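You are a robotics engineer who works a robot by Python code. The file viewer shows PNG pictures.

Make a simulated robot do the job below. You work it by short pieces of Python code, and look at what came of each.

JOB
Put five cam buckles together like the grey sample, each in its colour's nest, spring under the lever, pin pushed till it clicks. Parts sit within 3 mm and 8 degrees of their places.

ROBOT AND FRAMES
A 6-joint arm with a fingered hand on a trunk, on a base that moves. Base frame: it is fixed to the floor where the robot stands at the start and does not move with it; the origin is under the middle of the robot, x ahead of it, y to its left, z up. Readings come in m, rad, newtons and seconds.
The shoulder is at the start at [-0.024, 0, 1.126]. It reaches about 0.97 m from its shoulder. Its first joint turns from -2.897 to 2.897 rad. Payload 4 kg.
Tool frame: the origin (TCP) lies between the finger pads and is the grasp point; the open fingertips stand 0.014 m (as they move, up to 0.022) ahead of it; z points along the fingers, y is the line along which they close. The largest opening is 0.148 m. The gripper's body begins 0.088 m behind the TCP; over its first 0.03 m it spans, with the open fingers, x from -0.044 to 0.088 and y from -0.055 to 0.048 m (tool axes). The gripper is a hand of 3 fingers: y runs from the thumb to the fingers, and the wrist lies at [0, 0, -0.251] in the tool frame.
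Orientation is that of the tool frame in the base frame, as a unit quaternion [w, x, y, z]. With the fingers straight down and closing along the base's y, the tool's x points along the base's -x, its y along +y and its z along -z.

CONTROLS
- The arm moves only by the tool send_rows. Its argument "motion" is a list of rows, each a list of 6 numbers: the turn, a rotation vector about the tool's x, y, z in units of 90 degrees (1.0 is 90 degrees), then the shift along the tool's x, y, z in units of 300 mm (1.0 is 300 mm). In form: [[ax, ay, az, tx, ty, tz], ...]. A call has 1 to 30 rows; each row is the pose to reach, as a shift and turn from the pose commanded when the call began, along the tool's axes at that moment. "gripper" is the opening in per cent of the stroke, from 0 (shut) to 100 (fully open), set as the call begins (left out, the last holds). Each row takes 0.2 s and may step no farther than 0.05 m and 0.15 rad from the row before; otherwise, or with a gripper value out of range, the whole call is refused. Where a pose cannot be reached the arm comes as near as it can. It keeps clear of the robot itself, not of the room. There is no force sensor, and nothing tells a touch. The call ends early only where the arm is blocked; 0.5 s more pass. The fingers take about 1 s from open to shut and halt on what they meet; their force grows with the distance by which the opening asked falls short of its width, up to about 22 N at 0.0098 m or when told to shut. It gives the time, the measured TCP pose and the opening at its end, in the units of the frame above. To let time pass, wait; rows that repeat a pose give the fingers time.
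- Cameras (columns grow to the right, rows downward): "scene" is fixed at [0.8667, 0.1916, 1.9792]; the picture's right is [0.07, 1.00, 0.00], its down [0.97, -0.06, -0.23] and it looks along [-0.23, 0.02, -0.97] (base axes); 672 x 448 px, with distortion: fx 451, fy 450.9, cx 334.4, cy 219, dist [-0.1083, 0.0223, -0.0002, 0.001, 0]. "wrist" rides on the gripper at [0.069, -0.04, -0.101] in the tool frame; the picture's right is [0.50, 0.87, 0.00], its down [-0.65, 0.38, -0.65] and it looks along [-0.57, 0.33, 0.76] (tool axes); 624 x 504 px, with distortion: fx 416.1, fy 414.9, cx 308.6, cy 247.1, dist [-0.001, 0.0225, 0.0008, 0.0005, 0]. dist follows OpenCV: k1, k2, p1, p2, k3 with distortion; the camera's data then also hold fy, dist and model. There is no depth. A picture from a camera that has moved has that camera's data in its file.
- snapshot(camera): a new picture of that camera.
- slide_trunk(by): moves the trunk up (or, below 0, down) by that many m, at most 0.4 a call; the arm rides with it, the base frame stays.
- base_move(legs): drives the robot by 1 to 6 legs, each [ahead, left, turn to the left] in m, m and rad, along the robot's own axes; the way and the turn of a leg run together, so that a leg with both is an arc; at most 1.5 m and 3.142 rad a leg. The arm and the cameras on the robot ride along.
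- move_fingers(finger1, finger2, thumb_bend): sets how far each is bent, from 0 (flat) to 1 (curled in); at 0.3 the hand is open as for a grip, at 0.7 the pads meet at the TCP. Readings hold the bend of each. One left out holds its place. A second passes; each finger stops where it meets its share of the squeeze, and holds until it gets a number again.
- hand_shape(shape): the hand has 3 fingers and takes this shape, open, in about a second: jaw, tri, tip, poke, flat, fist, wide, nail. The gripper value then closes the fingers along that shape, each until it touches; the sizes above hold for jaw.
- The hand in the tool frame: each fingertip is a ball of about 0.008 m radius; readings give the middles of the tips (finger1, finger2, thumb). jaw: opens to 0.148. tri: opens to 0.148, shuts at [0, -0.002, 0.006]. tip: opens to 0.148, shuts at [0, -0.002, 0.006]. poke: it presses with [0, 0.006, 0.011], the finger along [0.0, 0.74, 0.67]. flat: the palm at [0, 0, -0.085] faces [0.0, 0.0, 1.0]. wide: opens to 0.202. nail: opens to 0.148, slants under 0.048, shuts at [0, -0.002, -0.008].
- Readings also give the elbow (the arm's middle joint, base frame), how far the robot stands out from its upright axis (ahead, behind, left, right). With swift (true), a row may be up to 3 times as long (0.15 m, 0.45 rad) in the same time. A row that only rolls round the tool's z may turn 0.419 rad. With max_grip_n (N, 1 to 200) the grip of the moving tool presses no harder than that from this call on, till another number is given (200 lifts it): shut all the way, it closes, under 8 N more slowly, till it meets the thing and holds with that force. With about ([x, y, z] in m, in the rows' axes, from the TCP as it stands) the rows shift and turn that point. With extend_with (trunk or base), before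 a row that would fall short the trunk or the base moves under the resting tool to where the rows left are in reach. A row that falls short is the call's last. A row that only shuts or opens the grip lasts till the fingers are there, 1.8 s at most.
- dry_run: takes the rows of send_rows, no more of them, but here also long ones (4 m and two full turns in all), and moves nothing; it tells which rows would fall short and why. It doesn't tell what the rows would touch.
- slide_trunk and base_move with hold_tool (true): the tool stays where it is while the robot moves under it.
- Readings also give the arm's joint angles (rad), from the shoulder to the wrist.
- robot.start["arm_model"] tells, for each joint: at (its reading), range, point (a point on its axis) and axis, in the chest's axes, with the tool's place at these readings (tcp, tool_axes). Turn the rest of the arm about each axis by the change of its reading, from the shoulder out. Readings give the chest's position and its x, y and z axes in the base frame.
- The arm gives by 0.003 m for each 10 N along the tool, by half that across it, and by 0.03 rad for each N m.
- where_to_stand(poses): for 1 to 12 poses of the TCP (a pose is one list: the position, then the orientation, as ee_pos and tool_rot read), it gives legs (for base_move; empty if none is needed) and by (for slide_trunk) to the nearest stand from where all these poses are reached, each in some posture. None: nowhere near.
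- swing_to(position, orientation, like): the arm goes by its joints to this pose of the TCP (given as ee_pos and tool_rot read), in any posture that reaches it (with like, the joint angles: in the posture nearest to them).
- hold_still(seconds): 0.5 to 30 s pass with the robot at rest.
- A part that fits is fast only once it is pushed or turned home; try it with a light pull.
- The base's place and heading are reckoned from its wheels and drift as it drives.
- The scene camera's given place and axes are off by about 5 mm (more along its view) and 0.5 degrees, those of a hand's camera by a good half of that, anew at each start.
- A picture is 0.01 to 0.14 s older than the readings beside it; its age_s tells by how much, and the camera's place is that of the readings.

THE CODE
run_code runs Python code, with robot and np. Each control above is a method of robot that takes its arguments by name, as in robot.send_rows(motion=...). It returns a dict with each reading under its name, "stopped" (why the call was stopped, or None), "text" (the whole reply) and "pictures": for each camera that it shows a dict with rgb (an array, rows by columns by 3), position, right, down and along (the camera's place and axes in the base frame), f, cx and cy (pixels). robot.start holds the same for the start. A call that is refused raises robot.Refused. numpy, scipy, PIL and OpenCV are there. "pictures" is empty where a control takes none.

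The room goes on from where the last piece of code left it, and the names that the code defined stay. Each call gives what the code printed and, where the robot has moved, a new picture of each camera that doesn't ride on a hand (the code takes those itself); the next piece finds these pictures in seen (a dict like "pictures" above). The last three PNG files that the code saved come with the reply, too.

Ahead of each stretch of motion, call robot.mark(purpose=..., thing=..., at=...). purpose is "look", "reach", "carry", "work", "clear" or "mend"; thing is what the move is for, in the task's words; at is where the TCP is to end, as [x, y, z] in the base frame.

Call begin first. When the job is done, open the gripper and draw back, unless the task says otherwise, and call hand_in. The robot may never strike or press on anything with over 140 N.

Request:
begin()

```text
The code runs in /workdir/runs/start0.
time: 0.0
ee_pos: [0.3325, -0.2422, 1.178]
tool_rot: [0.0, 0.0, 1.0, 0.0]
finger_gap: 0.1478
shape: jaw
bend: [0.3, 0.3, 0.3]
fingertips: [[0.071, 0.0412, 0.0054], [-0.0704, 0.0405, 0.0062], [-0.0004, -0.0823, 0.0063]]
joint angles: [0.656, 0.033, 0.0, 1.726, 0.084, 1.279, -2.248]
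elbow: [0.0629, -0.0309, 1.4889]
trunk travel left (down, up): [-0.276, 0.041]
robot x, y, heading: [-0.0009, 0.0014, -0.001]
stands out: [0.416, 0.277, 0.343, 0.333]
chest position: [-0.0537, 0.0009, 1.1298]
chest axes: [[0.9914, 0.0, -0.1312], [0.0, 1.0, 0.0], [0.1312, 0.0, 0.9914]]
at 0 s; pictures: scene
```

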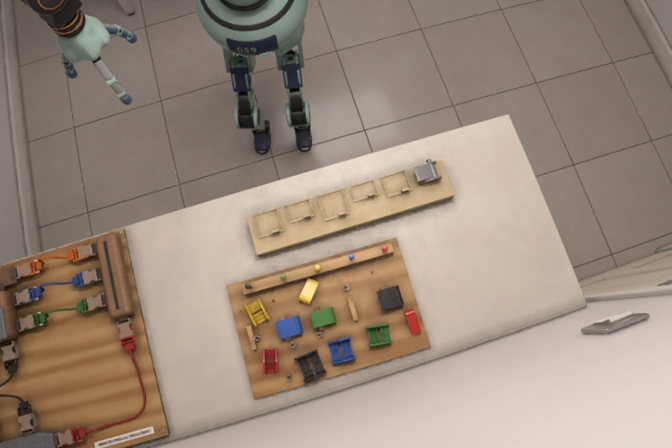

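```python
import numpy as np, cv2
from PIL import Image
s=robot.start
print({k:v for k,v in s.items() if k not in('pictures','text')})
print(s['text'])
p=s['pictures']['scene']
print({k:v for k,v in p.items() if k!='rgb'})
im=p['rgb']
Image.fromarray(im[140:410,210:480]).resize((1350,1350),Image.LANCZOS).save('a.png')
w=robot.snapshot(camera='wrist')
print(w.keys())
wp=w['pictures']['wrist']
print({k:v for k,v in wp.items() if k!='rgb'})
Image.fromarray(wp['rgb']).save('w.png')
```

```text
{'stopped': None, 'time': 0.0, 'ee_pos': [0.3325, -0.2422, 1.178], 'tool_rot': [0.0, 0.0, 1.0, 0.0], 'finger_gap': 0.1478, 'shape': 'jaw', 'bend': [0.3, 0.3, 0.3], 'fingertips': [[0.071, 0.0412, 0.0054], [-0.0704, 0.0405, 0.0062], [-0.0004, -0.0823, 0.0063]], 'joint angles': [0.656, 0.033, 0.0, 1.726, 0.084, 1.279, -2.248], 'elbow': [0.0629, -0.0309, 1.4889], 'trunk travel left (down, up)': [-0.276, 0.041], 'robot x, y, heading': [-0.0009, 0.0014, -0.001], 'stands out': [0.416, 0.277, 0.343, 0.333], 'chest position': [-0.0537, 0.0009, 1.1298], 'chest axes': [[0.9914, 0.0, -0.1312], [0.0, 1.0, 0.0], [0.1312, 0.0, 0.9914]], 'arm_model': {'at': [0.65642, 0.03299, 0.0, 1.72561, 0.08412, 1.27898, -2.24746], 'range': [[-2.86234, 2.86234], [-1.46608, 2.05949], [0.0, 0.0], [0.03491, 2.56563], [-2.86234, 2.86234], [-2.00713, 2.00713], [-3.00197, 3.00197]], 'point': [[0.03, 0.0, -0.1675], [0.03, 0.0, 0.0], [0.0329, -0.0023, 0.1123], [0.0699, -0.0307, 0.3729], [0.1616, -0.1014, 0.3896], [0.3445, -0.2423, 0.3458], [0.3537, -0.2423, 0.2764]], 'axis': [[0.0, 0.0, -1.0], [0.6103, 0.7922, 0.0], [0.0, 0.0, 0.0], [0.6103, 0.7922, 0.0], [0.7783, -0.5996, -0.1867], [0.6206, 0.7798, 0.0825], [0.1318, -0.0001, -0.9913]], 'slides': [False, False, False, False, False, False, False], 'tcp': [0.3775, -0.2423,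 0.0973], 'tool_axes': [[-0.9913, -0.0002, -0.1318], [-0.0002, 1.0, -0.0001], [0.1318, -0.0001, -0.9913]]}}
time: 0.0
ee_pos: [0.3325, -0.2422, 1.178]
tool_rot: [0.0, 0.0, 1.0, 0.0]
finger_gap: 0.1478
shape: jaw
bend: [0.3, 0.3, 0.3]
fingertips: [[0.071, 0.0412, 0.0054], [-0.0704, 0.0405, 0.0062], [-0.0004, -0.0823, 0.0063]]
joint angles: [0.656, 0.033, 0.0, 1.726, 0.084, 1.279, -2.248]
elbow: [0.0629, -0.0309, 1.4889]
trunk travel left (down, up): [-0.276, 0.041]
robot x, y, heading: [-0.0009, 0.0014, -0.001]
stands out: [0.416, 0.277, 0.343, 0.333]
chest position: [-0.0537, 0.0009, 1.1298]
chest axes: [[0.9914, 0.0, -0.1312], [0.0, 1.0, 0.0], [0.1312, 0.0, 0.9914]]
{'position': array([0.8667, 0.1916, 1.9792]), 'right': array([0.0666, 0.9978, 0.    ]), 'down': array([ 0.9715, -0.0649, -0.2279]), 'along': array([-0.2274,  0.0152, -0.9737]), 'f': 451.0, 'cx': 334.4, 'cy': 219.0, 'fy': 450.9, 'dist': array([-0.1083,  0.0223, -0.0002,  0.001 ,  0.    ]), 'model': 'radial', 'age_s': 0.034}
dict_keys(['stopped', 'text', 'taken', 'pictures'])
{'position': array([ 0.2639, -0.2825,  1.2799]), 'right': array([-0.5001,  0.8659, -0.    ]), 'down': array([0.6541, 0.3779, 0.6553]), 'along': array([ 0.5674,  0.3277, -0.7554]), 'f': 416.1, 'cx': 308.6, 'cy': 247.1, 'fy': 414.9, 'dist': array([-0.001 ,  0.0225,  0.0008,  0.0005,  0.    ]), 'model': 'radial', 'age_s': 0.023}
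at 0 s; pictures: a.png, w.png
```

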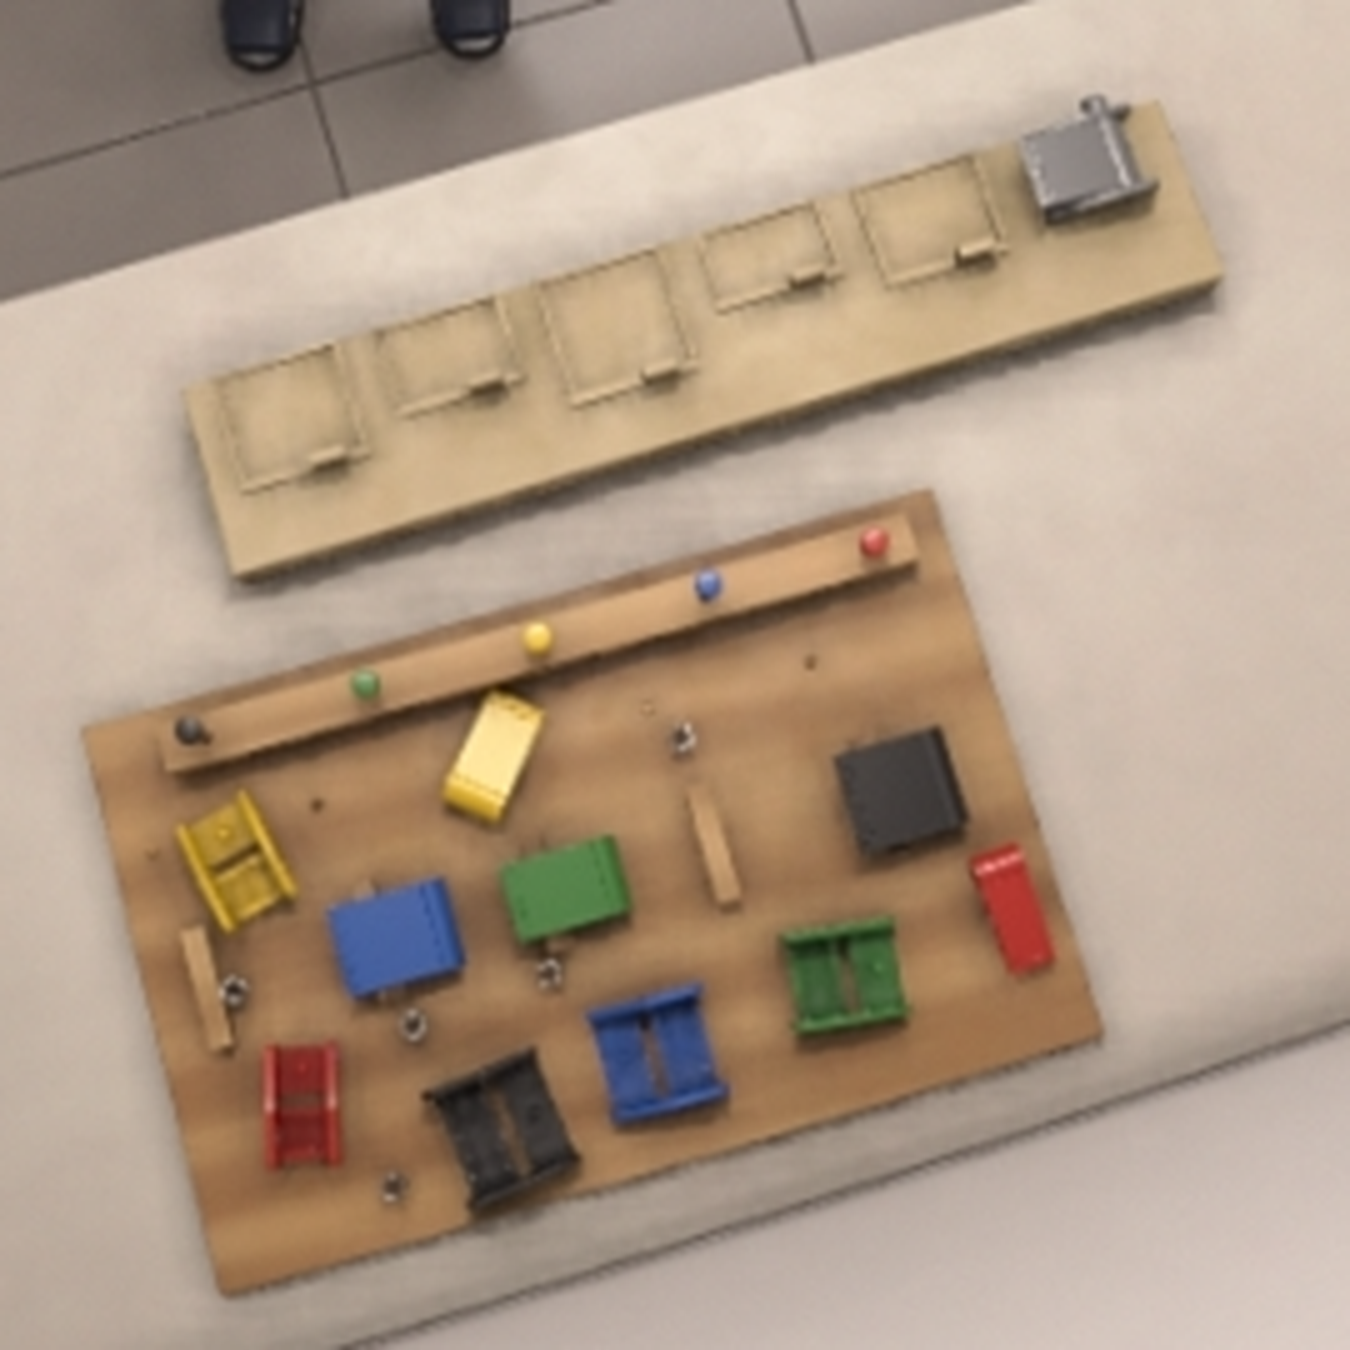

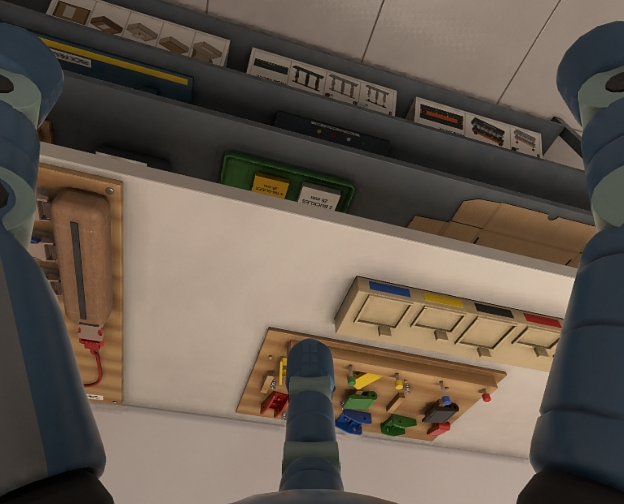

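```python
from scipy.spatial.transform import Rotation as Rot
def K(p): return np.array([[p['f'],0,p['cx']],[0,p.get('fy',p['f']),p['cy']],[0,0,1.]])
def Rc(p):
    M=np.array([p['right'],p['down'],p['along']],float)
    u,_,vt=np.linalg.svd(M); return u@vt
def proj(p,X):
    X=np.atleast_2d(np.array(X,float)); Xc=(X-p['position'])@Rc(p).T
    return cv2.projectPoints(Xc,np.zeros(3),np.zeros(3),K(p),np.array(p['dist'],float))[0].reshape(-1,2)
def ray(p,uv):
    n=cv2.undistortPoints(np.array([[uv]],float),K(p),np.array(p['dist'],float)).reshape(2)
    d=Rc(p).T@np.array([n[0],n[1],1]); return d/np.linalg.norm(d)
def onz(p,uv,z):
    d=ray(p,uv); return p['position']+d*(z-p['position'][2])/d[2]
def tri(obs):
    A=np.zeros((3,3));b=np.zeros(3)
    for p,uv in obs:
        d=ray(p,uv);M=np.eye(3)-np.outer(d,d);A+=M;b+=M@p['position']
    X=np.linalg.solve(A,b)
    return X,[np.round(proj(p,X)[0]-uv,1) for p,uv in obs]
from PIL import ImageDraw
def crop(p,box,name,sc=None,grid=10,marks=None,gain=1.0):
    im=p['rgb'] if isinstance(p,dict) else p
    x0,y0,x1,y1=[int(v) for v in box]
    if sc is None: sc=max(1,int(1300/max(x1-x0,y1-y0)))
    I=Image.fromarray(np.clip(im.astype(float)*gain,0,255).astype(np.uint8)).crop((x0,y0,x1,y1)).resize(((x1-x0)*sc,(y1-y0)*sc),Image.BICUBIC)
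    d=ImageDraw.Draw(I)
    if grid:
        for x in range((x0//grid+1)*grid,x1,grid):
            X=(x-x0+.5)*sc; d.line([X,0,X,8],fill=(255,255,0)); d.text((X-8,9),str(x),fill=(255,255,0))
        for y in range((y0//grid+1)*grid,y1,grid):
            Y=(y-y0+.5)*sc; d.line([0,Y,8,Y],fill=(255,255,0)); d.text((9,Y-5),str(y),fill=(255,255,0))
    if marks is not None:
        for m in marks:
            X=(m[0]-x0+.5)*sc;Y=(m[1]-y0+.5)*sc
            d.line([X-5,Y,X+5,Y],fill=(255,0,255));d.line([X,Y-5,X,Y+5],fill=(255,0,255))
    I.save(name); return sc
S0=s['pictures']['scene']; W0=wp
crop(W0,(225,260,575,460),'a.png',sc=4,grid=20,gain=1.4)
crop(S0,(400,150,460,210),'b.png',sc=16)
np.set_printoptions(precision=4,suppress=True,linewidth=160)
print(tri([(S0,(254.5,398.5)),(W0,(236,412))]))
print(tri([(S0,(227,285.5)),(W0,(269,328))]))
print(tri([(S0,(396,238.5)),(W0,(506,372))]))
print(tri([(S0,(385,248.5)),(W0,(486,397))]))
print(tri([(S0,(247,217.5)),(W0,(357,290))]))
```

```text
(array([ 1.0293, -0.009 ,  0.8652]), [array([-0.,  0.]), array([ 0., -0.])])
(array([ 0.7577, -0.0692,  0.8619]), [array([-0.4,  0.2]), array([ 0.7, -0.1])])
(array([0.6646, 0.3624, 0.8555]), [array([ 0.2, -0.3]), array([-0.6, -0. ])])
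(array([0.696 , 0.326 , 0.8997]), [array([ 0., -0.]), array([-0.1, -0. ])])
(array([ 0.5941, -0.0116,  0.8844]), [array([-0.8,  0.7]), array([ 1.8, -0.2])])
at 0 s; pictures: a.png, b.png
```

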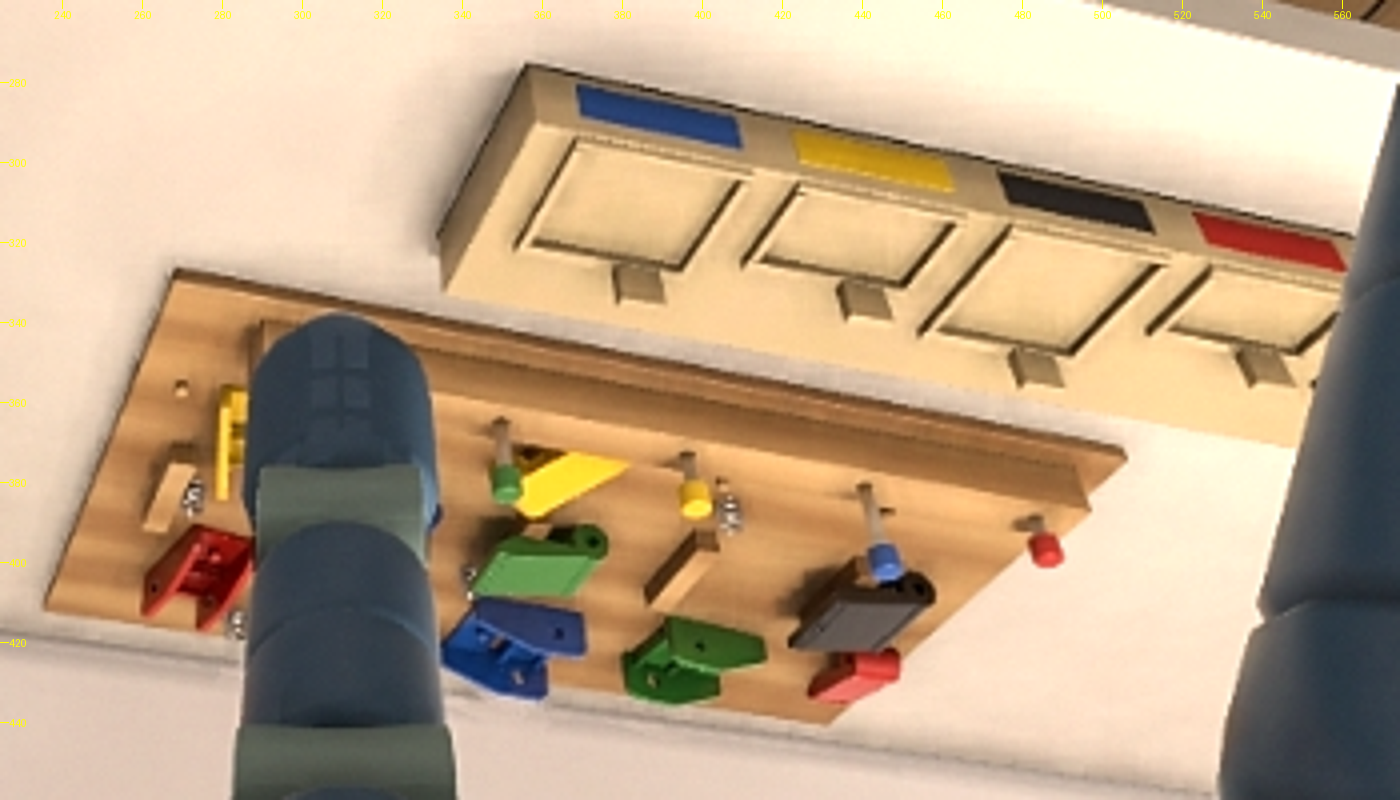

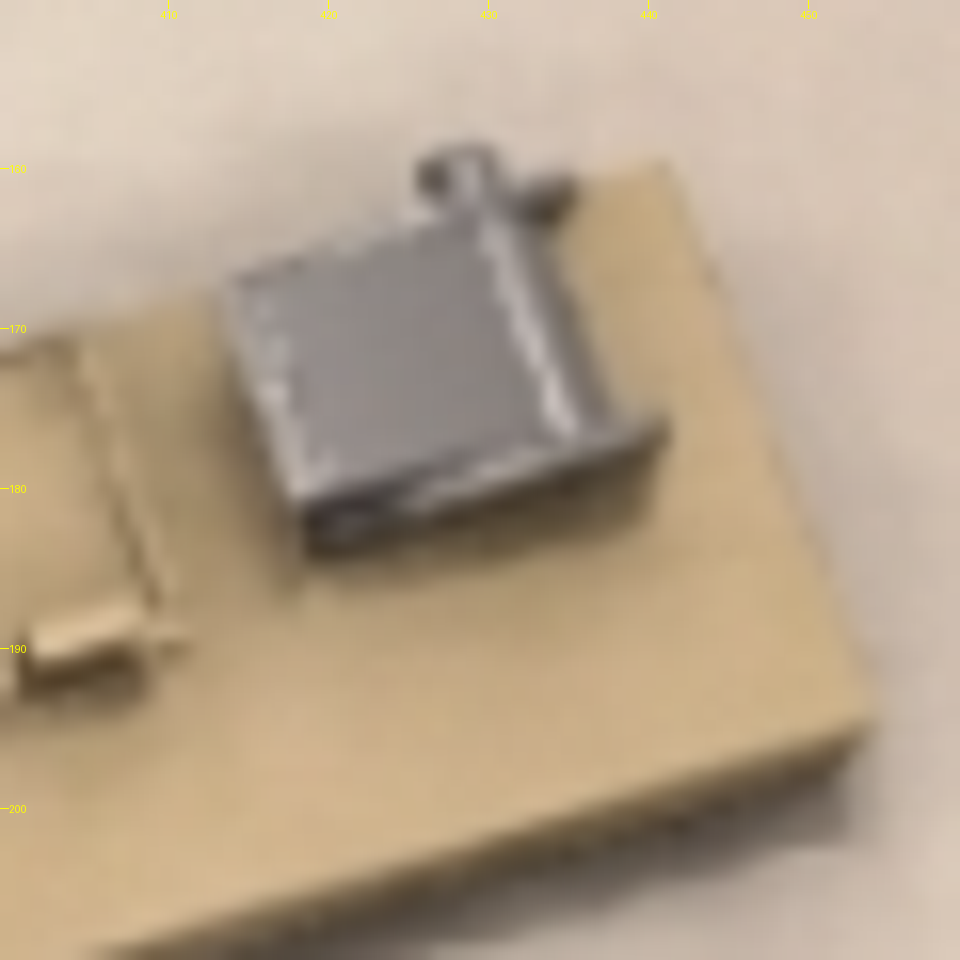

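```python
def A(u,v): return (210+u/5-0.5+0.1,140+v/5-0.5+0.1)
e1=onz(S0,(128,226),0.85);e2=onz(S0,(509,114),0.85)
print('edge',e1,e2,np.degrees(np.arctan2(*(e2-e1)[[1,0]])))
print('back',onz(S0,(584,307),0.85),onz(S0,(170,438),0.85))
cs=[onz(S0,A(*q),0.88) for q in [(183,390),(1160,100),(1222,272),(237,575)]]
print('strip',cs, np.degrees(np.arctan2(*(cs[1]-cs[0])[[1,0]])), np.degrees(np.arctan2(*(cs[2]-cs[3])[[1,0]])))
ct=[onz(S0,A(*q),0.86) for q in [(82,730),(930,488),(1102,1032),(222,1295)]]
print('tray',ct, np.degrees(np.arctan2(*(ct[1]-ct[0])[[1,0]])))
for n,q,z in [('sample',(1085,165),.91),('nblue',(292,415),.88),('nyel',(447,352),.88),('nblk',(615,325),.88),('nred',(768,255),.88),('ngreen',(932,218),.88),
  ('Fyel',(237,860),.87),('Fred',(303,1103),.87),('Fblk',(502,1130),.87),('Fblue',(660,1053),.87),('Fgreen',(845,975),.87),
  ('Lyel',(495,755),.87),('Lblue',(395,938),.875),('Lgreen',(565,888),.875),('Lblk',(900,793),.875),('Lred',(1013,908),.87),
  ('s1',(233,992),.87),('s2',(413,1023),.87),('s3',(549,973),.87),('s4',(683,738),.87),('s5',(392,1186),.87),
  ('pblk',(188,730),.92),('pgr',(365,683),.92),('py',(537,637),.91),('pb',(707,583),.92),('pr',(874,541),.90)]:
    print(n,onz(S0,A(*q),z))
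print('feet',onz(S0,(262,153),0.03),onz(S0,(304,150),0.03), 'chest',onz(S0,(252,54),1.0))
crop(S0,(220,280,330,400),'a.png',sc=11)
crop(S0,(320,235,435,385),'b.png',sc=9)
crop(S0,(150,0,360,180),'c.png',sc=5,grid=20)
```

```text
edge [ 0.5858 -0.3327  0.85  ] [0.336  0.7136 0.85  ] 103.42642098097015
back [0.8751 0.8277 0.85  ] [ 1.1148 -0.2203  0.85  ]
strip [array([ 0.5916, -0.0125,  0.88  ]), array([0.4701, 0.4976, 0.88  ]), array([0.5649, 0.5179, 0.88  ]), array([0.6873, 0.0121, 0.88  ])] 103.39339618783809 103.6058952496405
tray [array([ 0.7571, -0.0712,  0.86  ]), array([0.6628, 0.3604, 0.86  ]), array([0.9359, 0.4188, 0.86  ]), array([ 1.0302, -0.0111,  0.86  ])] 102.31683483456207
sample [0.5131 0.4469 0.91  ]
nblue [0.6082 0.0421 0.88  ]
nyel [0.5808 0.1214 0.88  ]
nblk [0.5725 0.2067 0.88  ]
nred [0.5409 0.2867 0.88  ]
ngreen [0.5267 0.3721 0.88  ]
Fyel [0.8257 0.0058 0.87  ]
Fred [0.9423 0.0331 0.87  ]
Fblk [0.9605 0.1272 0.87  ]
Fblue [0.9296 0.2045 0.87  ]
Fgreen [0.8992 0.2957 0.87  ]
Lyel [0.7828 0.134  0.87  ]
Lblue [0.8675 0.0814 0.875 ]
Lgreen [0.849  0.1643 0.875 ]
Lblk [0.8147 0.3293 0.875 ]
Lred [0.8735 0.3796 0.87  ]
s1 [0.8884 0.0016 0.87  ]
s2 [0.9081 0.0875 0.87  ]
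s3 [0.8887 0.154  0.87  ]
s4 [0.7805 0.2263 0.87  ]
s5 [0.9832 0.0736 0.87  ]
pblk [ 0.7659 -0.0068  0.92  ]
pgr [0.749  0.0774 0.92  ]
py [0.7313 0.1591 0.91  ]
pb [0.7123 0.2413 0.92  ]
pr [0.6943 0.3246 0.9   ]
feet [ 0.0765 -0.0911  0.03  ] [0.0755 0.1037 0.03  ] chest [0.2035 0.0302 1.    ]
at 0 s; pictures: a.png, b.png, c.png
```

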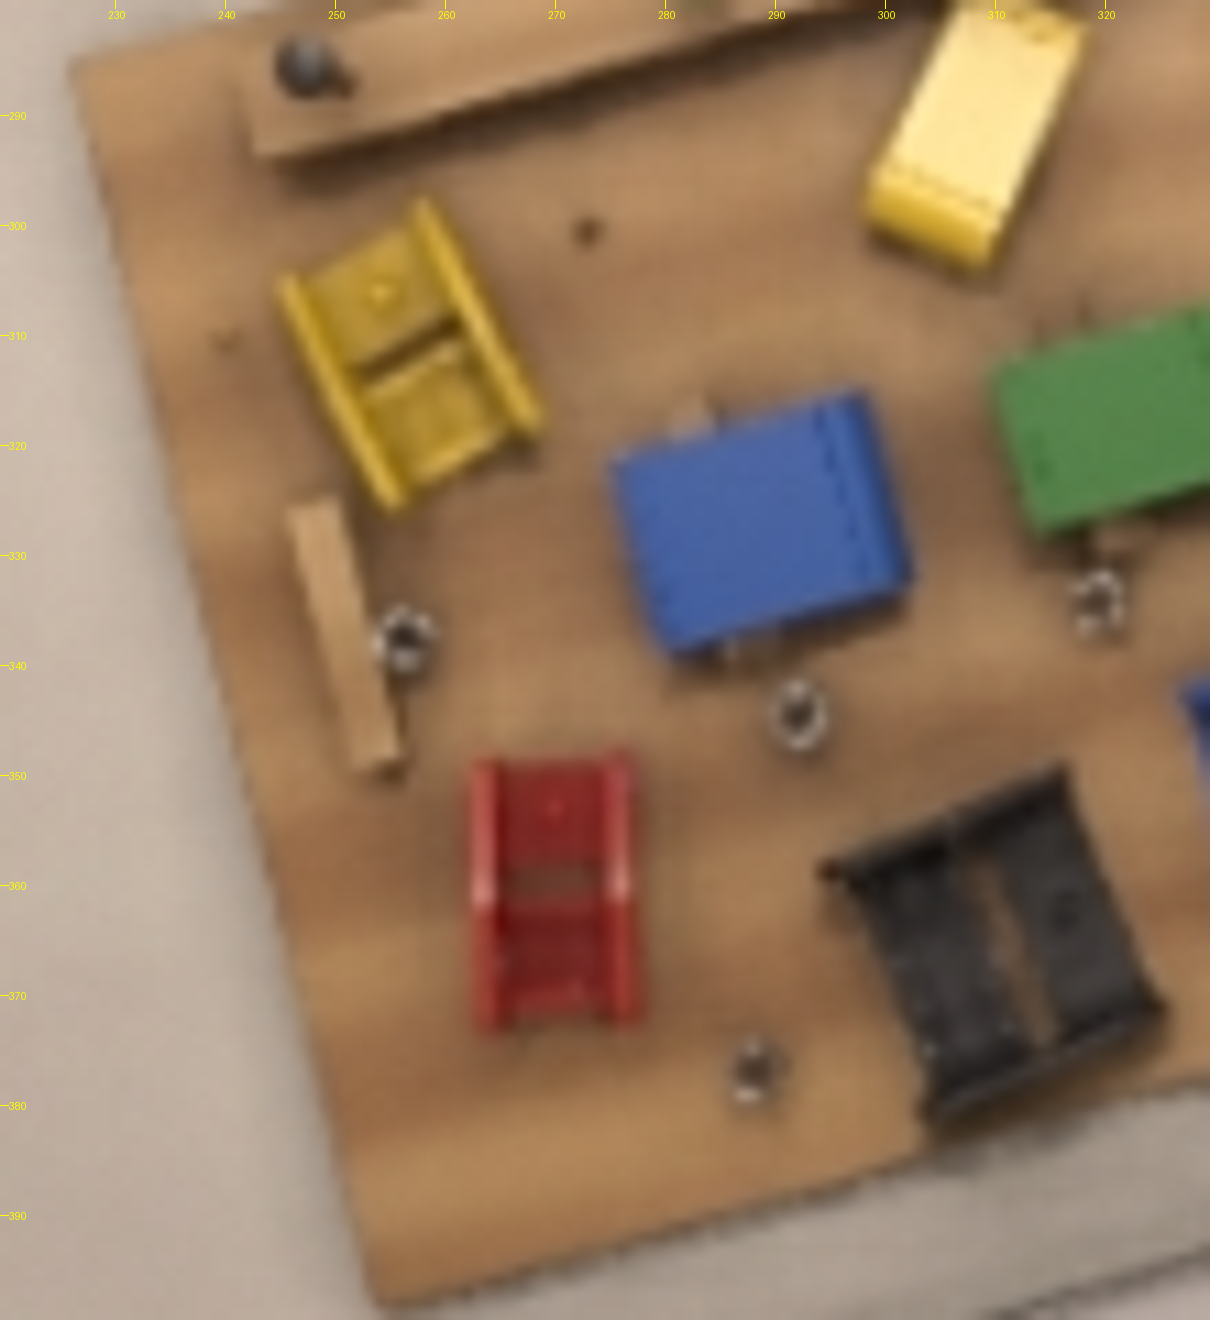

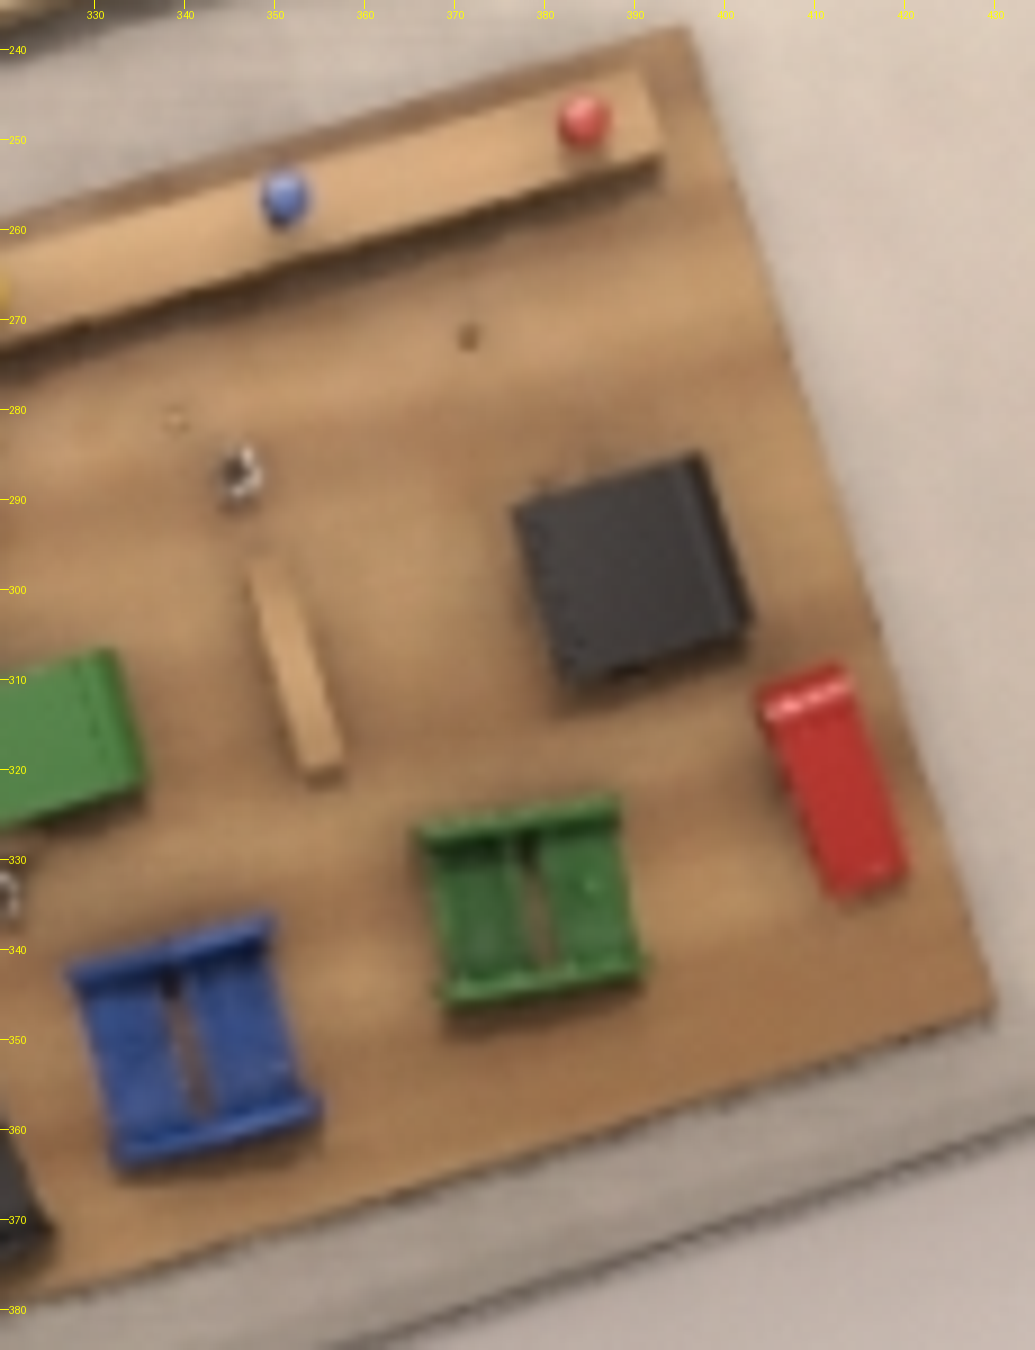

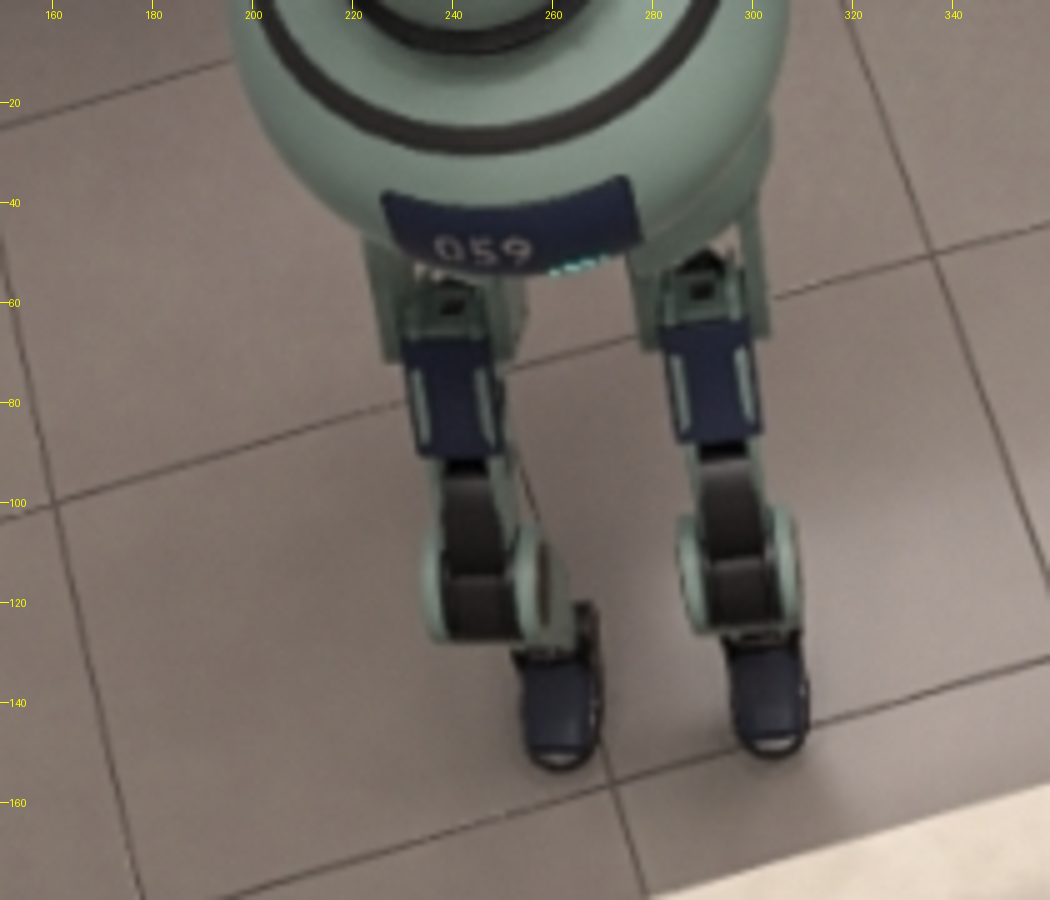

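```python
TH=np.radians(13.45)
NA=np.array([np.cos(TH),np.sin(TH),0]);NB=np.array([-np.sin(TH),np.cos(TH),0]);EZ=np.array([0,0,1.])
def T2W(a,b,z): return a*NA+b*NB+z*EZ
def W2T(X): X=np.array(X); return np.array([X@NA,X@NB,X[2]])
def q2R(q): return Rot.from_quat([q[1],q[2],q[3],q[0]]).as_matrix()
def R2q(R): q=Rot.from_matrix(R).as_quat(); return [float(q[3]),float(q[0]),float(q[1]),float(q[2])]
def Rz(d): return Rot.from_euler('z',d,degrees=True).as_matrix()
RT=Rz(13.45)
RD=np.diag([-1.,1,-1])
def Rdown(yaw): return RT@Rz(yaw)@RD
def pose(X,R): return [float(v) for v in X]+R2q(R)
for z in (0.3,0.4,0.5): print('knee',z,onz(S0,(243,128),z))
for z in (0.7,0.8,0.9,1.0): print('chest',z,onz(S0,(250,54),z),onz(S0,(196,0),z),onz(S0,(307,0),z))
far=[pose(T2W(0.975,-0.156,0.875),Rdown(0)),pose(T2W(0.94,0.167,0.875),Rdown(0)),pose(T2W(0.96,-0.2,0.875),Rdown(0)),pose(T2W(0.6,0.24,0.9),Rdown(0)),pose(T2W(0.6,-0.1,0.9),Rdown(0))]
r=robot.where_to_stand(poses=far);print(r['text'])
def Rhor(roll): # tool z along +a
    R=np.column_stack([-EZ*1.0,NB,NA]); return R@Rz(roll)
print(np.linalg.det(Rhor(0)))
for roll in (0,90,180,270):
    pp=[pose(T2W(0.5,b,0.905),Rhor(roll)) for b in (-0.08,0.09,0.26)]+[pose(T2W(0.745,b,0.92),Rdown(0)) for b in (-0.185,0.155)]
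    r=robot.where_to_stand(poses=pp);print(roll,r['text'])
r=robot.where_to_stand(poses=far+[pose(T2W(0.5,b,0.905),Rhor(180)) for b in (-0.08,0.09,0.26)]);print(r['text'])
```

```text
knee 0.3 [ 0.0719 -0.1267  0.3   ]
knee 0.4 [ 0.1192 -0.1077  0.4   ]
knee 0.5 [ 0.1665 -0.0888  0.5   ]
chest 0.7 [-0.0002 -0.0258  0.7   ] [-0.2326 -0.2108  0.7   ] [-0.1981  0.1694  0.7   ]
chest 0.8 [ 0.0675 -0.0088  0.8   ] [-0.1467 -0.1793  0.8   ] [-0.1148  0.1711  0.8   ]
chest 0.9 [0.1353 0.0082 0.9   ] [-0.0608 -0.1479  0.9   ] [-0.0316  0.1728  0.9   ]
chest 1.0 [0.2031 0.0252 1.    ] [ 0.0252 -0.1164  1.    ] [0.0516 0.1746 1.    ]
legs: None
by: None
0.9999999999999999
0 legs: None
by: None
90 legs: None
by: None
180 legs: None
by: None
270 legs: None
by: None
legs: None
by: None
at 0 s; pictures: scene
```

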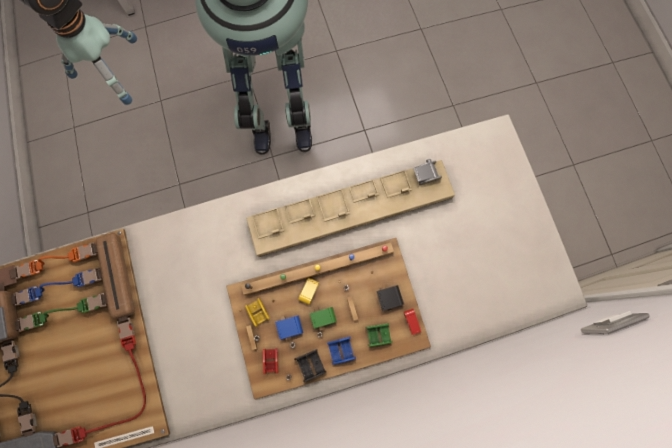

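```python
def wts(ps):
    r=robot.where_to_stand(poses=ps)
    L=r.get('legs');
    if L is None: return None
    x,y,h=robot_xyh
    for a,l,t in L:
        if abs(t)>1e-6:
            dx=(a*np.sin(t)-l*(1-np.cos(t)))/t; dy=(a*(1-np.cos(t))+l*np.sin(t))/t
        else: dx,dy=a,l
        x+=dx*np.cos(h)-dy*np.sin(h); y+=dx*np.sin(h)+dy*np.cos(h); h+=t
    return L,r['by'],W2T([x,y,0])[:2],round(np.degrees(h-TH),1)
robot_xyh=s['robot x, y, heading']
for a in (0.6,0.7,0.8,0.85,0.9,0.94,0.98):
    print(a,wts([pose(T2W(a,0,0.875),Rdown(0))]))
for roll in (0,90,180,270):
    print(roll,wts([pose(T2W(0.5,0,0.905),Rhor(roll))]))
```

```text
0.6 ([[0.075, 0.0, 0.0]], 0.0, array([ 0.0724, -0.0159]), np.float64(-13.5))
0.7 ([[0.15, 0.0, 0.0]], 0.0, array([ 0.1453, -0.0335]), np.float64(-13.5))
0.8 ([[0.225, 0.0, 0.0]], 0.0, array([ 0.2182, -0.051 ]), np.float64(-13.5))
0.85 ([[0.225, 0.0, 0.0]], 0.0, array([ 0.2182, -0.051 ]), np.float64(-13.5))
0.9 ([[0.225, 0.0, 0.0], [0.0, 0.0, -1.571]], 0.0, array([ 0.2182, -0.051 ]), np.float64(-103.5))
0.94 None
0.98 None
0 ([], 0.0, array([-0.0005,  0.0016]), np.float64(-13.5))
90 ([], 0.0, array([-0.0005,  0.0016]), np.float64(-13.5))
180 ([], 0.0, array([-0.0005,  0.0016]), np.float64(-13.5))
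270 ([[0.0, 0.075, 0.0]], 0.0, array([0.017 , 0.0745]), np.float64(-13.5))
at 0 s; pictures: scene
```

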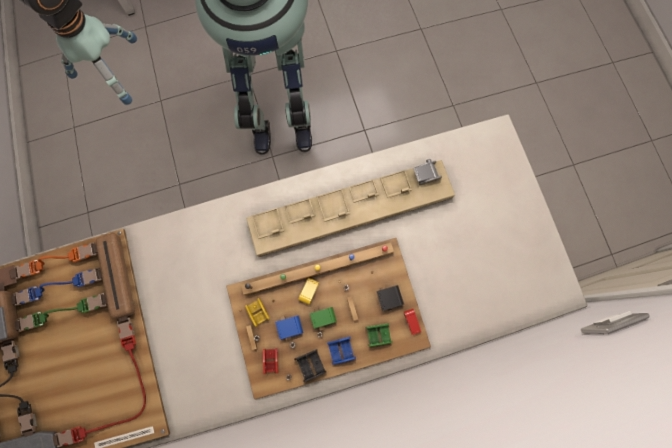

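```python
for z in (0.3,0.35,0.4,0.45,0.5,0.55): print('knees',z,onz(S0,(242.5,128),z),onz(S0,(299,126),z))
for z in (0.8,0.85,0.9,0.95): print('plate',z,onz(S0,(251.5,46),z),onz(S0,(251.5,55),z))
crop(W0,(0,0,624,330),'a.png',sc=2,grid=20,gain=2.0)
for uv in [(210,14),(550,118),(300,43)]: print(uv,W2T(onz(W0,uv,0.0)),W2T(onz(W0,uv,0.1)))
for uv in [(150,170),(560,265)]: print(uv,W2T(onz(W0,uv,0.85)))
```

```text
knees 0.3 [ 0.0717 -0.1287  0.3   ] [0.0799 0.1007 0.3   ]
knees 0.35 [ 0.0954 -0.1192  0.35  ] [0.1033 0.1034 0.35  ]
knees 0.4 [ 0.1191 -0.1097  0.4   ] [0.1267 0.1061 0.4   ]
knees 0.45 [ 0.1427 -0.1001  0.45  ] [0.1501 0.1088 0.45  ]
knees 0.5 [ 0.1664 -0.0906  0.5   ] [0.1736 0.1115 0.5   ]
knees 0.55 [ 0.1901 -0.0811  0.55  ] [0.197  0.1142 0.55  ]
plate 0.8 [ 0.0399 -0.004   0.8   ] [ 0.0714 -0.0043  0.8   ]
plate 0.85 [0.075  0.0043 0.85  ] [0.1051 0.004  0.85  ]
plate 0.9 [0.11   0.0126 0.9   ] [0.1388 0.0123 0.9   ]
plate 0.95 [0.1451 0.0209 0.95  ] [0.1725 0.0206 0.95  ]
(210, 14) [ 0.5205 -0.5197  0.    ] [ 0.4948 -0.5053  0.1   ]
(550, 118) [0.5096 0.5632 0.    ] [0.4847 0.4929 0.1   ]
(300, 43) [ 0.5208 -0.2638  0.    ] [ 0.4951 -0.2695  0.1   ]
(150, 170) [ 0.486  -0.4433  0.85  ]
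(560, 265) [0.479  0.1207 0.85  ]
at 0 s; pictures: a.png
```

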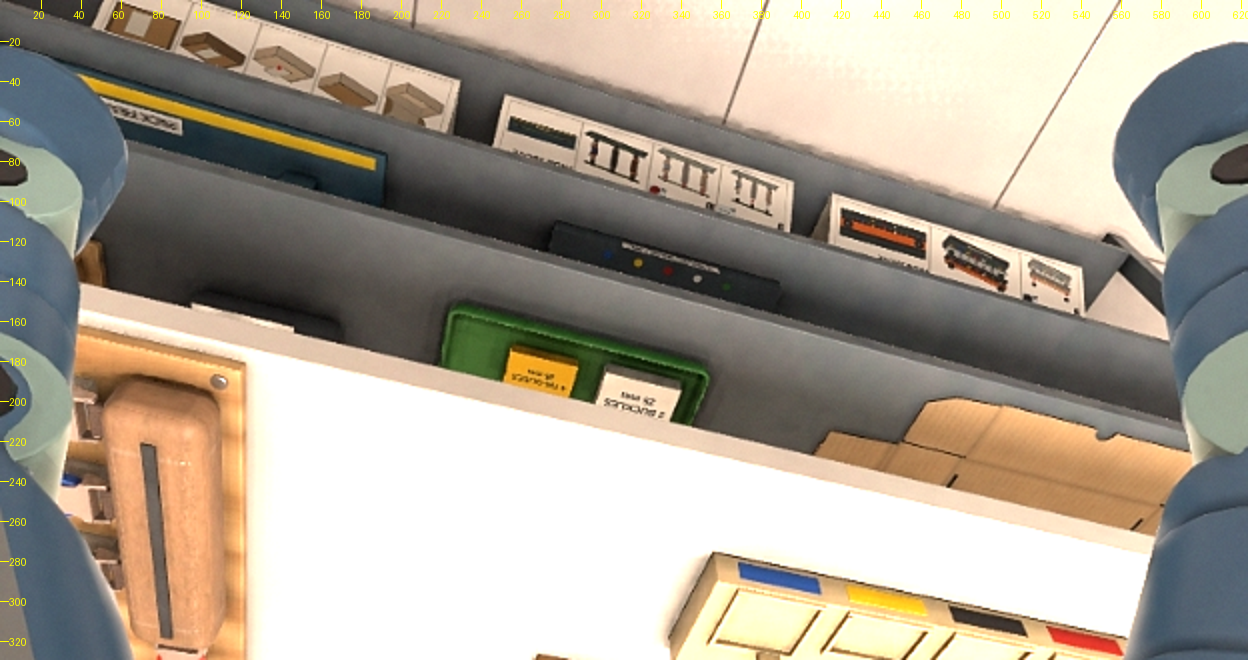

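```python
from scipy.optimize import least_squares
AM=s['arm_model']; Q0=np.array(AM['at']); JP=np.array(AM['point']); JA=np.array(AM['axis']); JR=np.array(AM['range']); IDX=[0,1,3,4,5,6]
def fk_chest(q,pts=False):
    R=np.eye(3);t=np.zeros(3);P=[]
    for i in IDX:
        P.append(R@JP[i]+t)
        Ri=Rot.from_rotvec(JA[i]/np.linalg.norm(JA[i])*(q[i]-Q0[i])).as_matrix()
        ti=JP[i]-Ri@JP[i]
        t=R@ti+t;R=R@Ri
    X=R@np.array(AM['tcp'])+t; Rt=R@np.array(AM['tool_axes']).T
    return (X,Rt,P) if pts else (X,Rt)
def chest_of(r): return np.array(r['chest position']),np.array(r['chest axes']).T
C0,CR0=chest_of(s)
X,R_=fk_chest(Q0);print(C0+CR0@X,CR0@R_)
def chest_at(a,b,h=0):
    Rw=Rz(13.45+h); return T2W(a,b,0)+Rw@(C0-np.array([-0.0009,0.0014,0])),Rw@CR0
def ik(X,R,chest,q0):
    C,CR=chest
    Xc=CR.T@(np.array(X)-C);Rc_=CR.T@R
    def f(v):
        q=np.zeros(7);q[IDX]=v
        x,r=fk_chest(q)
        return np.r_[x-Xc,0.2*Rot.from_matrix(r@Rc_.T).as_rotvec()]
    lo=JR[IDX,0];hi=JR[IDX,1]
    o=least_squares(f,np.clip(np.array(q0)[IDX],lo+1e-3,hi-1e-3),bounds=(lo,hi),xtol=1e-9)
    q=np.zeros(7);q[IDX]=o.x
    return q,np.linalg.norm(o.fun)
ch=chest_at(0.305,-0.02)
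for n,a,b,z in [('Fblk',.964,-.099,.885),('s5',.9735,-.156,.88),('Fred',.924,-.187,.885),('Lred',.938,.167,.88),('nblue',.6,-.1,.9),('nyel',.6,-.017,.9),('nyelhi',.6,-.017,1.0),('ngreen',.6,.24,.9),('sample',.6,.316,.95)]:
    for yaw in (0,):
        q,e=ik(T2W(a,b,z),Rdown(yaw),ch,Q0);print(n,yaw,q.round(2),round(e,4))
for yaw in (-120,-90,-60,0,60,90,120,180):
    q,e=ik(T2W(.6,-.017,.9),Rdown(yaw),ch,np.array([0,0,0,2,0,1,0.]));print(yaw,q.round(2),round(e,4))
```

```text
[ 0.3333 -0.2414  1.1767] [[-1.0001 -0.0002  0.0006]
 [-0.0002  1.     -0.0001]
 [-0.0006 -0.0001 -1.0001]]
Fblk 0 [ 0.12  1.02  0.    0.86  0.02  1.14 -1.69] 0.0
s5 0 [ 0.2   1.11  0.    0.67  0.03  1.23 -1.77] 0.0
Fred 0 [ 0.26  0.93  0.    1.04  0.04  1.05 -1.84] 0.0
Lred 0 [-0.28  1.01  0.    0.89 -0.04  1.11 -1.27] 0.0
nblue 0 [ 0.25  0.24  0.    2.41  0.09  0.36 -1.9 ] 0.0
nyel 0 [-0.01  0.22  0.    2.44 -0.    0.34 -1.56] 0.0
nyelhi 0 [-0.01 -0.04  0.    2.37 -0.    0.68 -1.56] 0.0
ngreen 0 [-0.7   0.4   0.    2.14 -0.17  0.5  -0.73] 0.0
sample 0 [-0.83  0.4   0.    1.94 -0.15  0.71 -0.63] 0.0
-120 [-0.01  0.22  0.    2.44 -0.    0.34  0.54] 0.0
-90 [-0.01  0.22  0.    2.44 -0.    0.34  0.01] 0.0
-60 [-0.01  0.22  0.    2.44 -0.    0.34 -0.51] 0.0
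0 [-0.01  0.22  0.    2.44 -0.    0.34 -1.56] 0.0
60 [-0.01  0.22  0.    2.44 -0.    0.34 -2.6 ] 0.0
90 [0.02 0.22 0.   2.45 0.12 0.34 3.  ] 0.0075
120 [-0.01  0.22  0.    2.44 -0.    0.34  2.63] 0.0
180 [-0.01  0.22  0.    2.44 -0.    0.34  1.59] 0.0
at 0 s; pictures: none, as the robot has not moved
```

```python
def leg_to(cur,a,b,hd=0):
    x,y,h=cur; X=T2W(a,b,0); t=TH+np.radians(hd)-h
    d=Rz(-np.degrees(h))@(X-np.array([x,y,0]))
    if abs(t)<1e-4: return [float(d[0]),float(d[1]),0.0]
    M=np.array([[np.sin(t),-(1-np.cos(t))],[(1-np.cos(t)),np.sin(t)]])/t
    al=np.linalg.solve(M,d[:2]); return [float(al[0]),float(al[1]),float(t)]
L=leg_to(s['robot x, y, heading'],0.303,-0.02);print(L)
robot.mark(purpose='reach',thing='buckle parts on the table',at=[0.676,-0.108,1.178])
r=robot.base_move(legs=[L]);print(r['text'])
last=r
def snap(name=None,gain=1.3,sc=2):
    p=robot.snapshot(camera='wrist')['pictures']['wrist']
    p['ee']=np.array(last['ee_pos']);p['Rt']=q2R(last['tool_rot'])
    PICS.append(p)
    if name: crop(p,(0,0,624,504),name,sc=sc,grid=20,gain=gain)
    return p
PICS=[]
W1=snap('w.png')
```

```text
[0.3046851628504651, 0.01430948677131713, 0.23574678439323732]
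time: 6.3
ee_pos: [0.614, -0.1398, 1.1782]
tool_rot: [-0.001, -0.095, 0.995, 0.0]
finger_gap: 0.1478
shape: jaw
bend: [0.3, 0.3, 0.3]
fingertips: [[0.071, 0.0412, 0.0054], [-0.0704, 0.0405, 0.0062], [-0.0004, -0.0823, 0.0063]]
joint angles: [0.656, 0.033, 0.0, 1.726, 0.084, 1.279, -2.248]
elbow: [0.3114, 0.0161, 1.4919]
trunk travel left (down, up): [-0.276, 0.041]
robot x, y, heading: [0.2376, 0.0338, 0.193]
stands out: [0.416, 0.277, 0.343, 0.333]
chest position: [0.1868, 0.0239, 1.1311]
chest axes: [[0.9735, 0.1872, -0.1312], [-0.1888, 0.982, 0.0], [0.1289, 0.0248, 0.9914]]
stopped in leg 1: the robot was blocked (the scanner: something stands in the base's way); the commanded pose is now the measured one
at 6 s; pictures: scene, w.png
```

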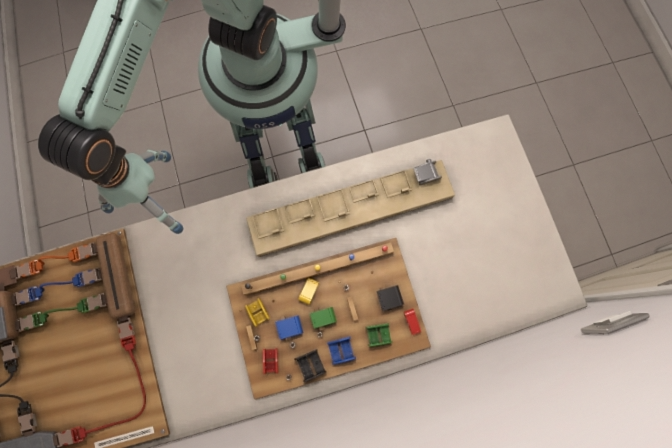

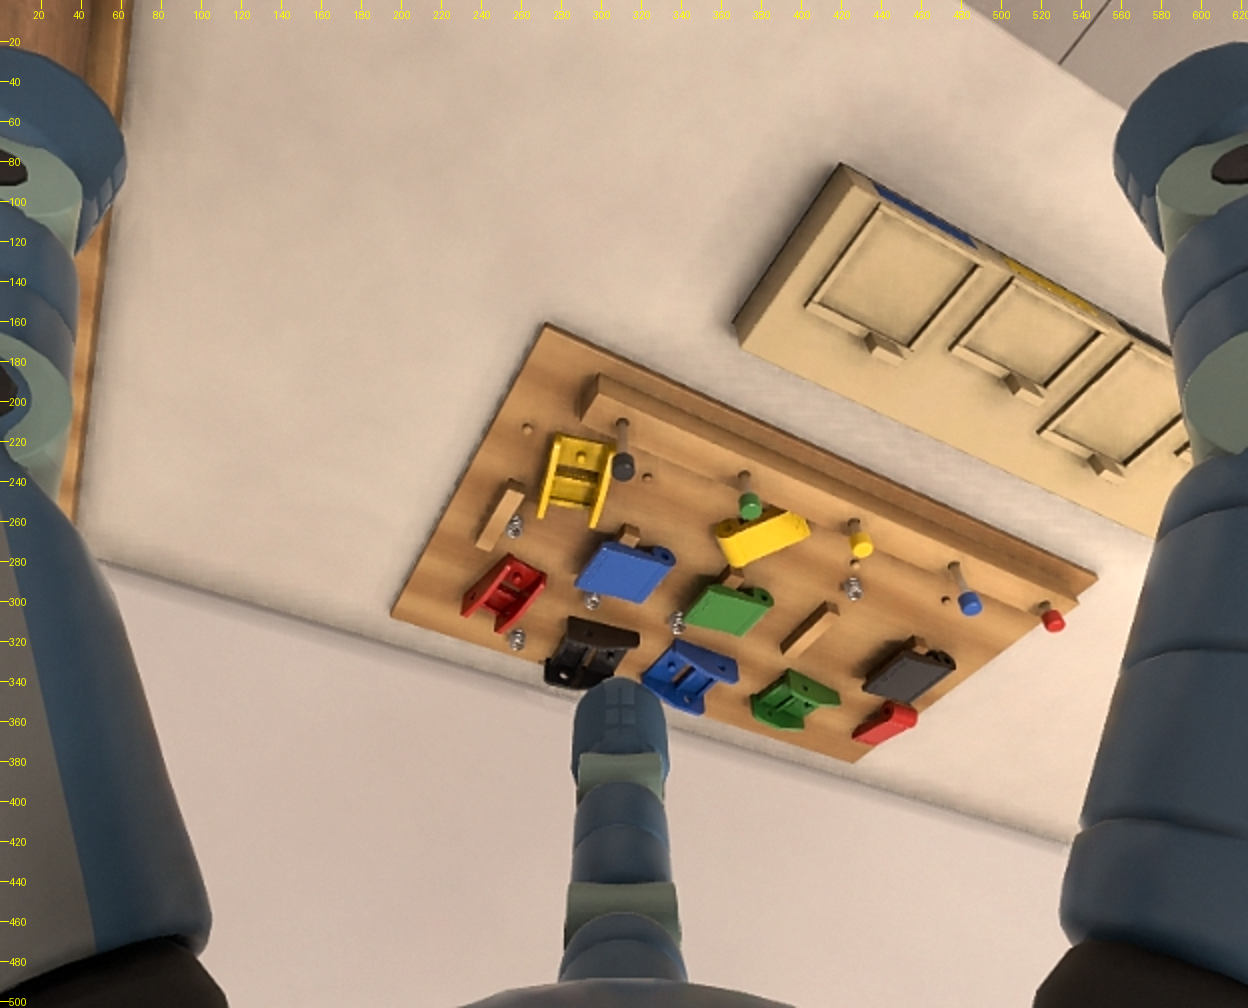

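```python
S1=seen['scene']
crop(W1,(220,200,400,355),'a.png',sc=8,gain=1.4)
crop(W1,(350,230,545,385),'b.png',sc=7,gain=1.4)
def tool_from_pic(p):
    return p
CMD=[np.array(last['ee_pos']),q2R(last['tool_rot'])]
def row_to(X,R,base=None):
    X0,R0=base or CMD
    return list(map(float,np.r_[Rot.from_matrix(R0.T@R).as_rotvec()/(np.pi/2),R0.T@(np.array(X)-X0)/0.3]))
print(W2T(last['chest position']))
for n,a,b,z in [('Fblk',.964,-.099,.885),('s5',.9735,-.156,.88),('Fred',.924,-.187,.885),('Lred',.938,.167,.88),('Fblue',.951,-.017,.885)]:
    r=robot.dry_run(motion=[row_to(T2W(a,b,z),Rdown(0))]);print(n,r['text'])
```

```text
[ 0.1872 -0.0202  1.1311]
Fblk would fall short: row 1 (row 1: the arm is stretched; short by 0.036 m and 0.0 rad; no clear posture reaches the last pose from here; it does with the base 0.1 m ahead and 0.0 to the left; it does with the tool turned by [0.122, -0.506, 0.0] rad about the base axes; with extend_with the robot looks for a place from which the rows are in reach)
fingertips at the last pose, as now bent (base frame): [[0.882, 0.15, 0.879], [1.02, 0.183, 0.879], [0.979, 0.047, 0.879]]
s5 would fall short: row 1 (row 1: the arm is stretched; short by 0.06 m and 0.0 rad; no clear posture reaches the last pose from here; it does with the base 0.1 m ahead and 0.0 to the left; it does with the tool turned by [0.122, -0.506, 0.0] rad about the base axes; with extend_with the robot looks for a place from which the rows are in reach)
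fingertips at the last pose, as now bent (base frame): [[0.904, 0.097, 0.874], [1.042, 0.13, 0.874], [1.002, -0.006, 0.874]]
Fred every row is in reach
fingertips at the last pose, as now bent (base frame): [[0.863, 0.056, 0.879], [1.001, 0.088, 0.879], [0.961, -0.048, 0.879]]
Lred would fall short: row 1 (row 1: the arm is stretched; short by 0.027 m and 0.0 rad; no clear posture reaches the last pose from here; it does with the base 0.1 m ahead and 0.0 to the left; it does with the tool turned by [0.454, -0.279, 0.0] rad about the base axes; with extend_with the robot looks for a place from which the rows are in reach)
fingertips at the last pose, as now bent (base frame): [[0.794, 0.403, 0.874], [0.933, 0.436, 0.874], [0.892, 0.3, 0.874]]
Fblue would fall short: row 1 (row 1: the arm is stretched; short by 0.012 m and 0.0 rad; no clear posture reaches the last pose from here; it does with the base 0.1 m ahead and 0.0 to the left; it does with the tool turned by [0.052, -0.262, 0.0] rad about the base axes; with extend_with the robot looks for a place from which the rows are in reach)
fingertips at the last pose, as now bent (base frame): [[0.85, 0.227, 0.879], [0.988, 0.26, 0.879], [0.947, 0.124, 0.879]]
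at 6 s; pictures: scene, a.png, b.png
```

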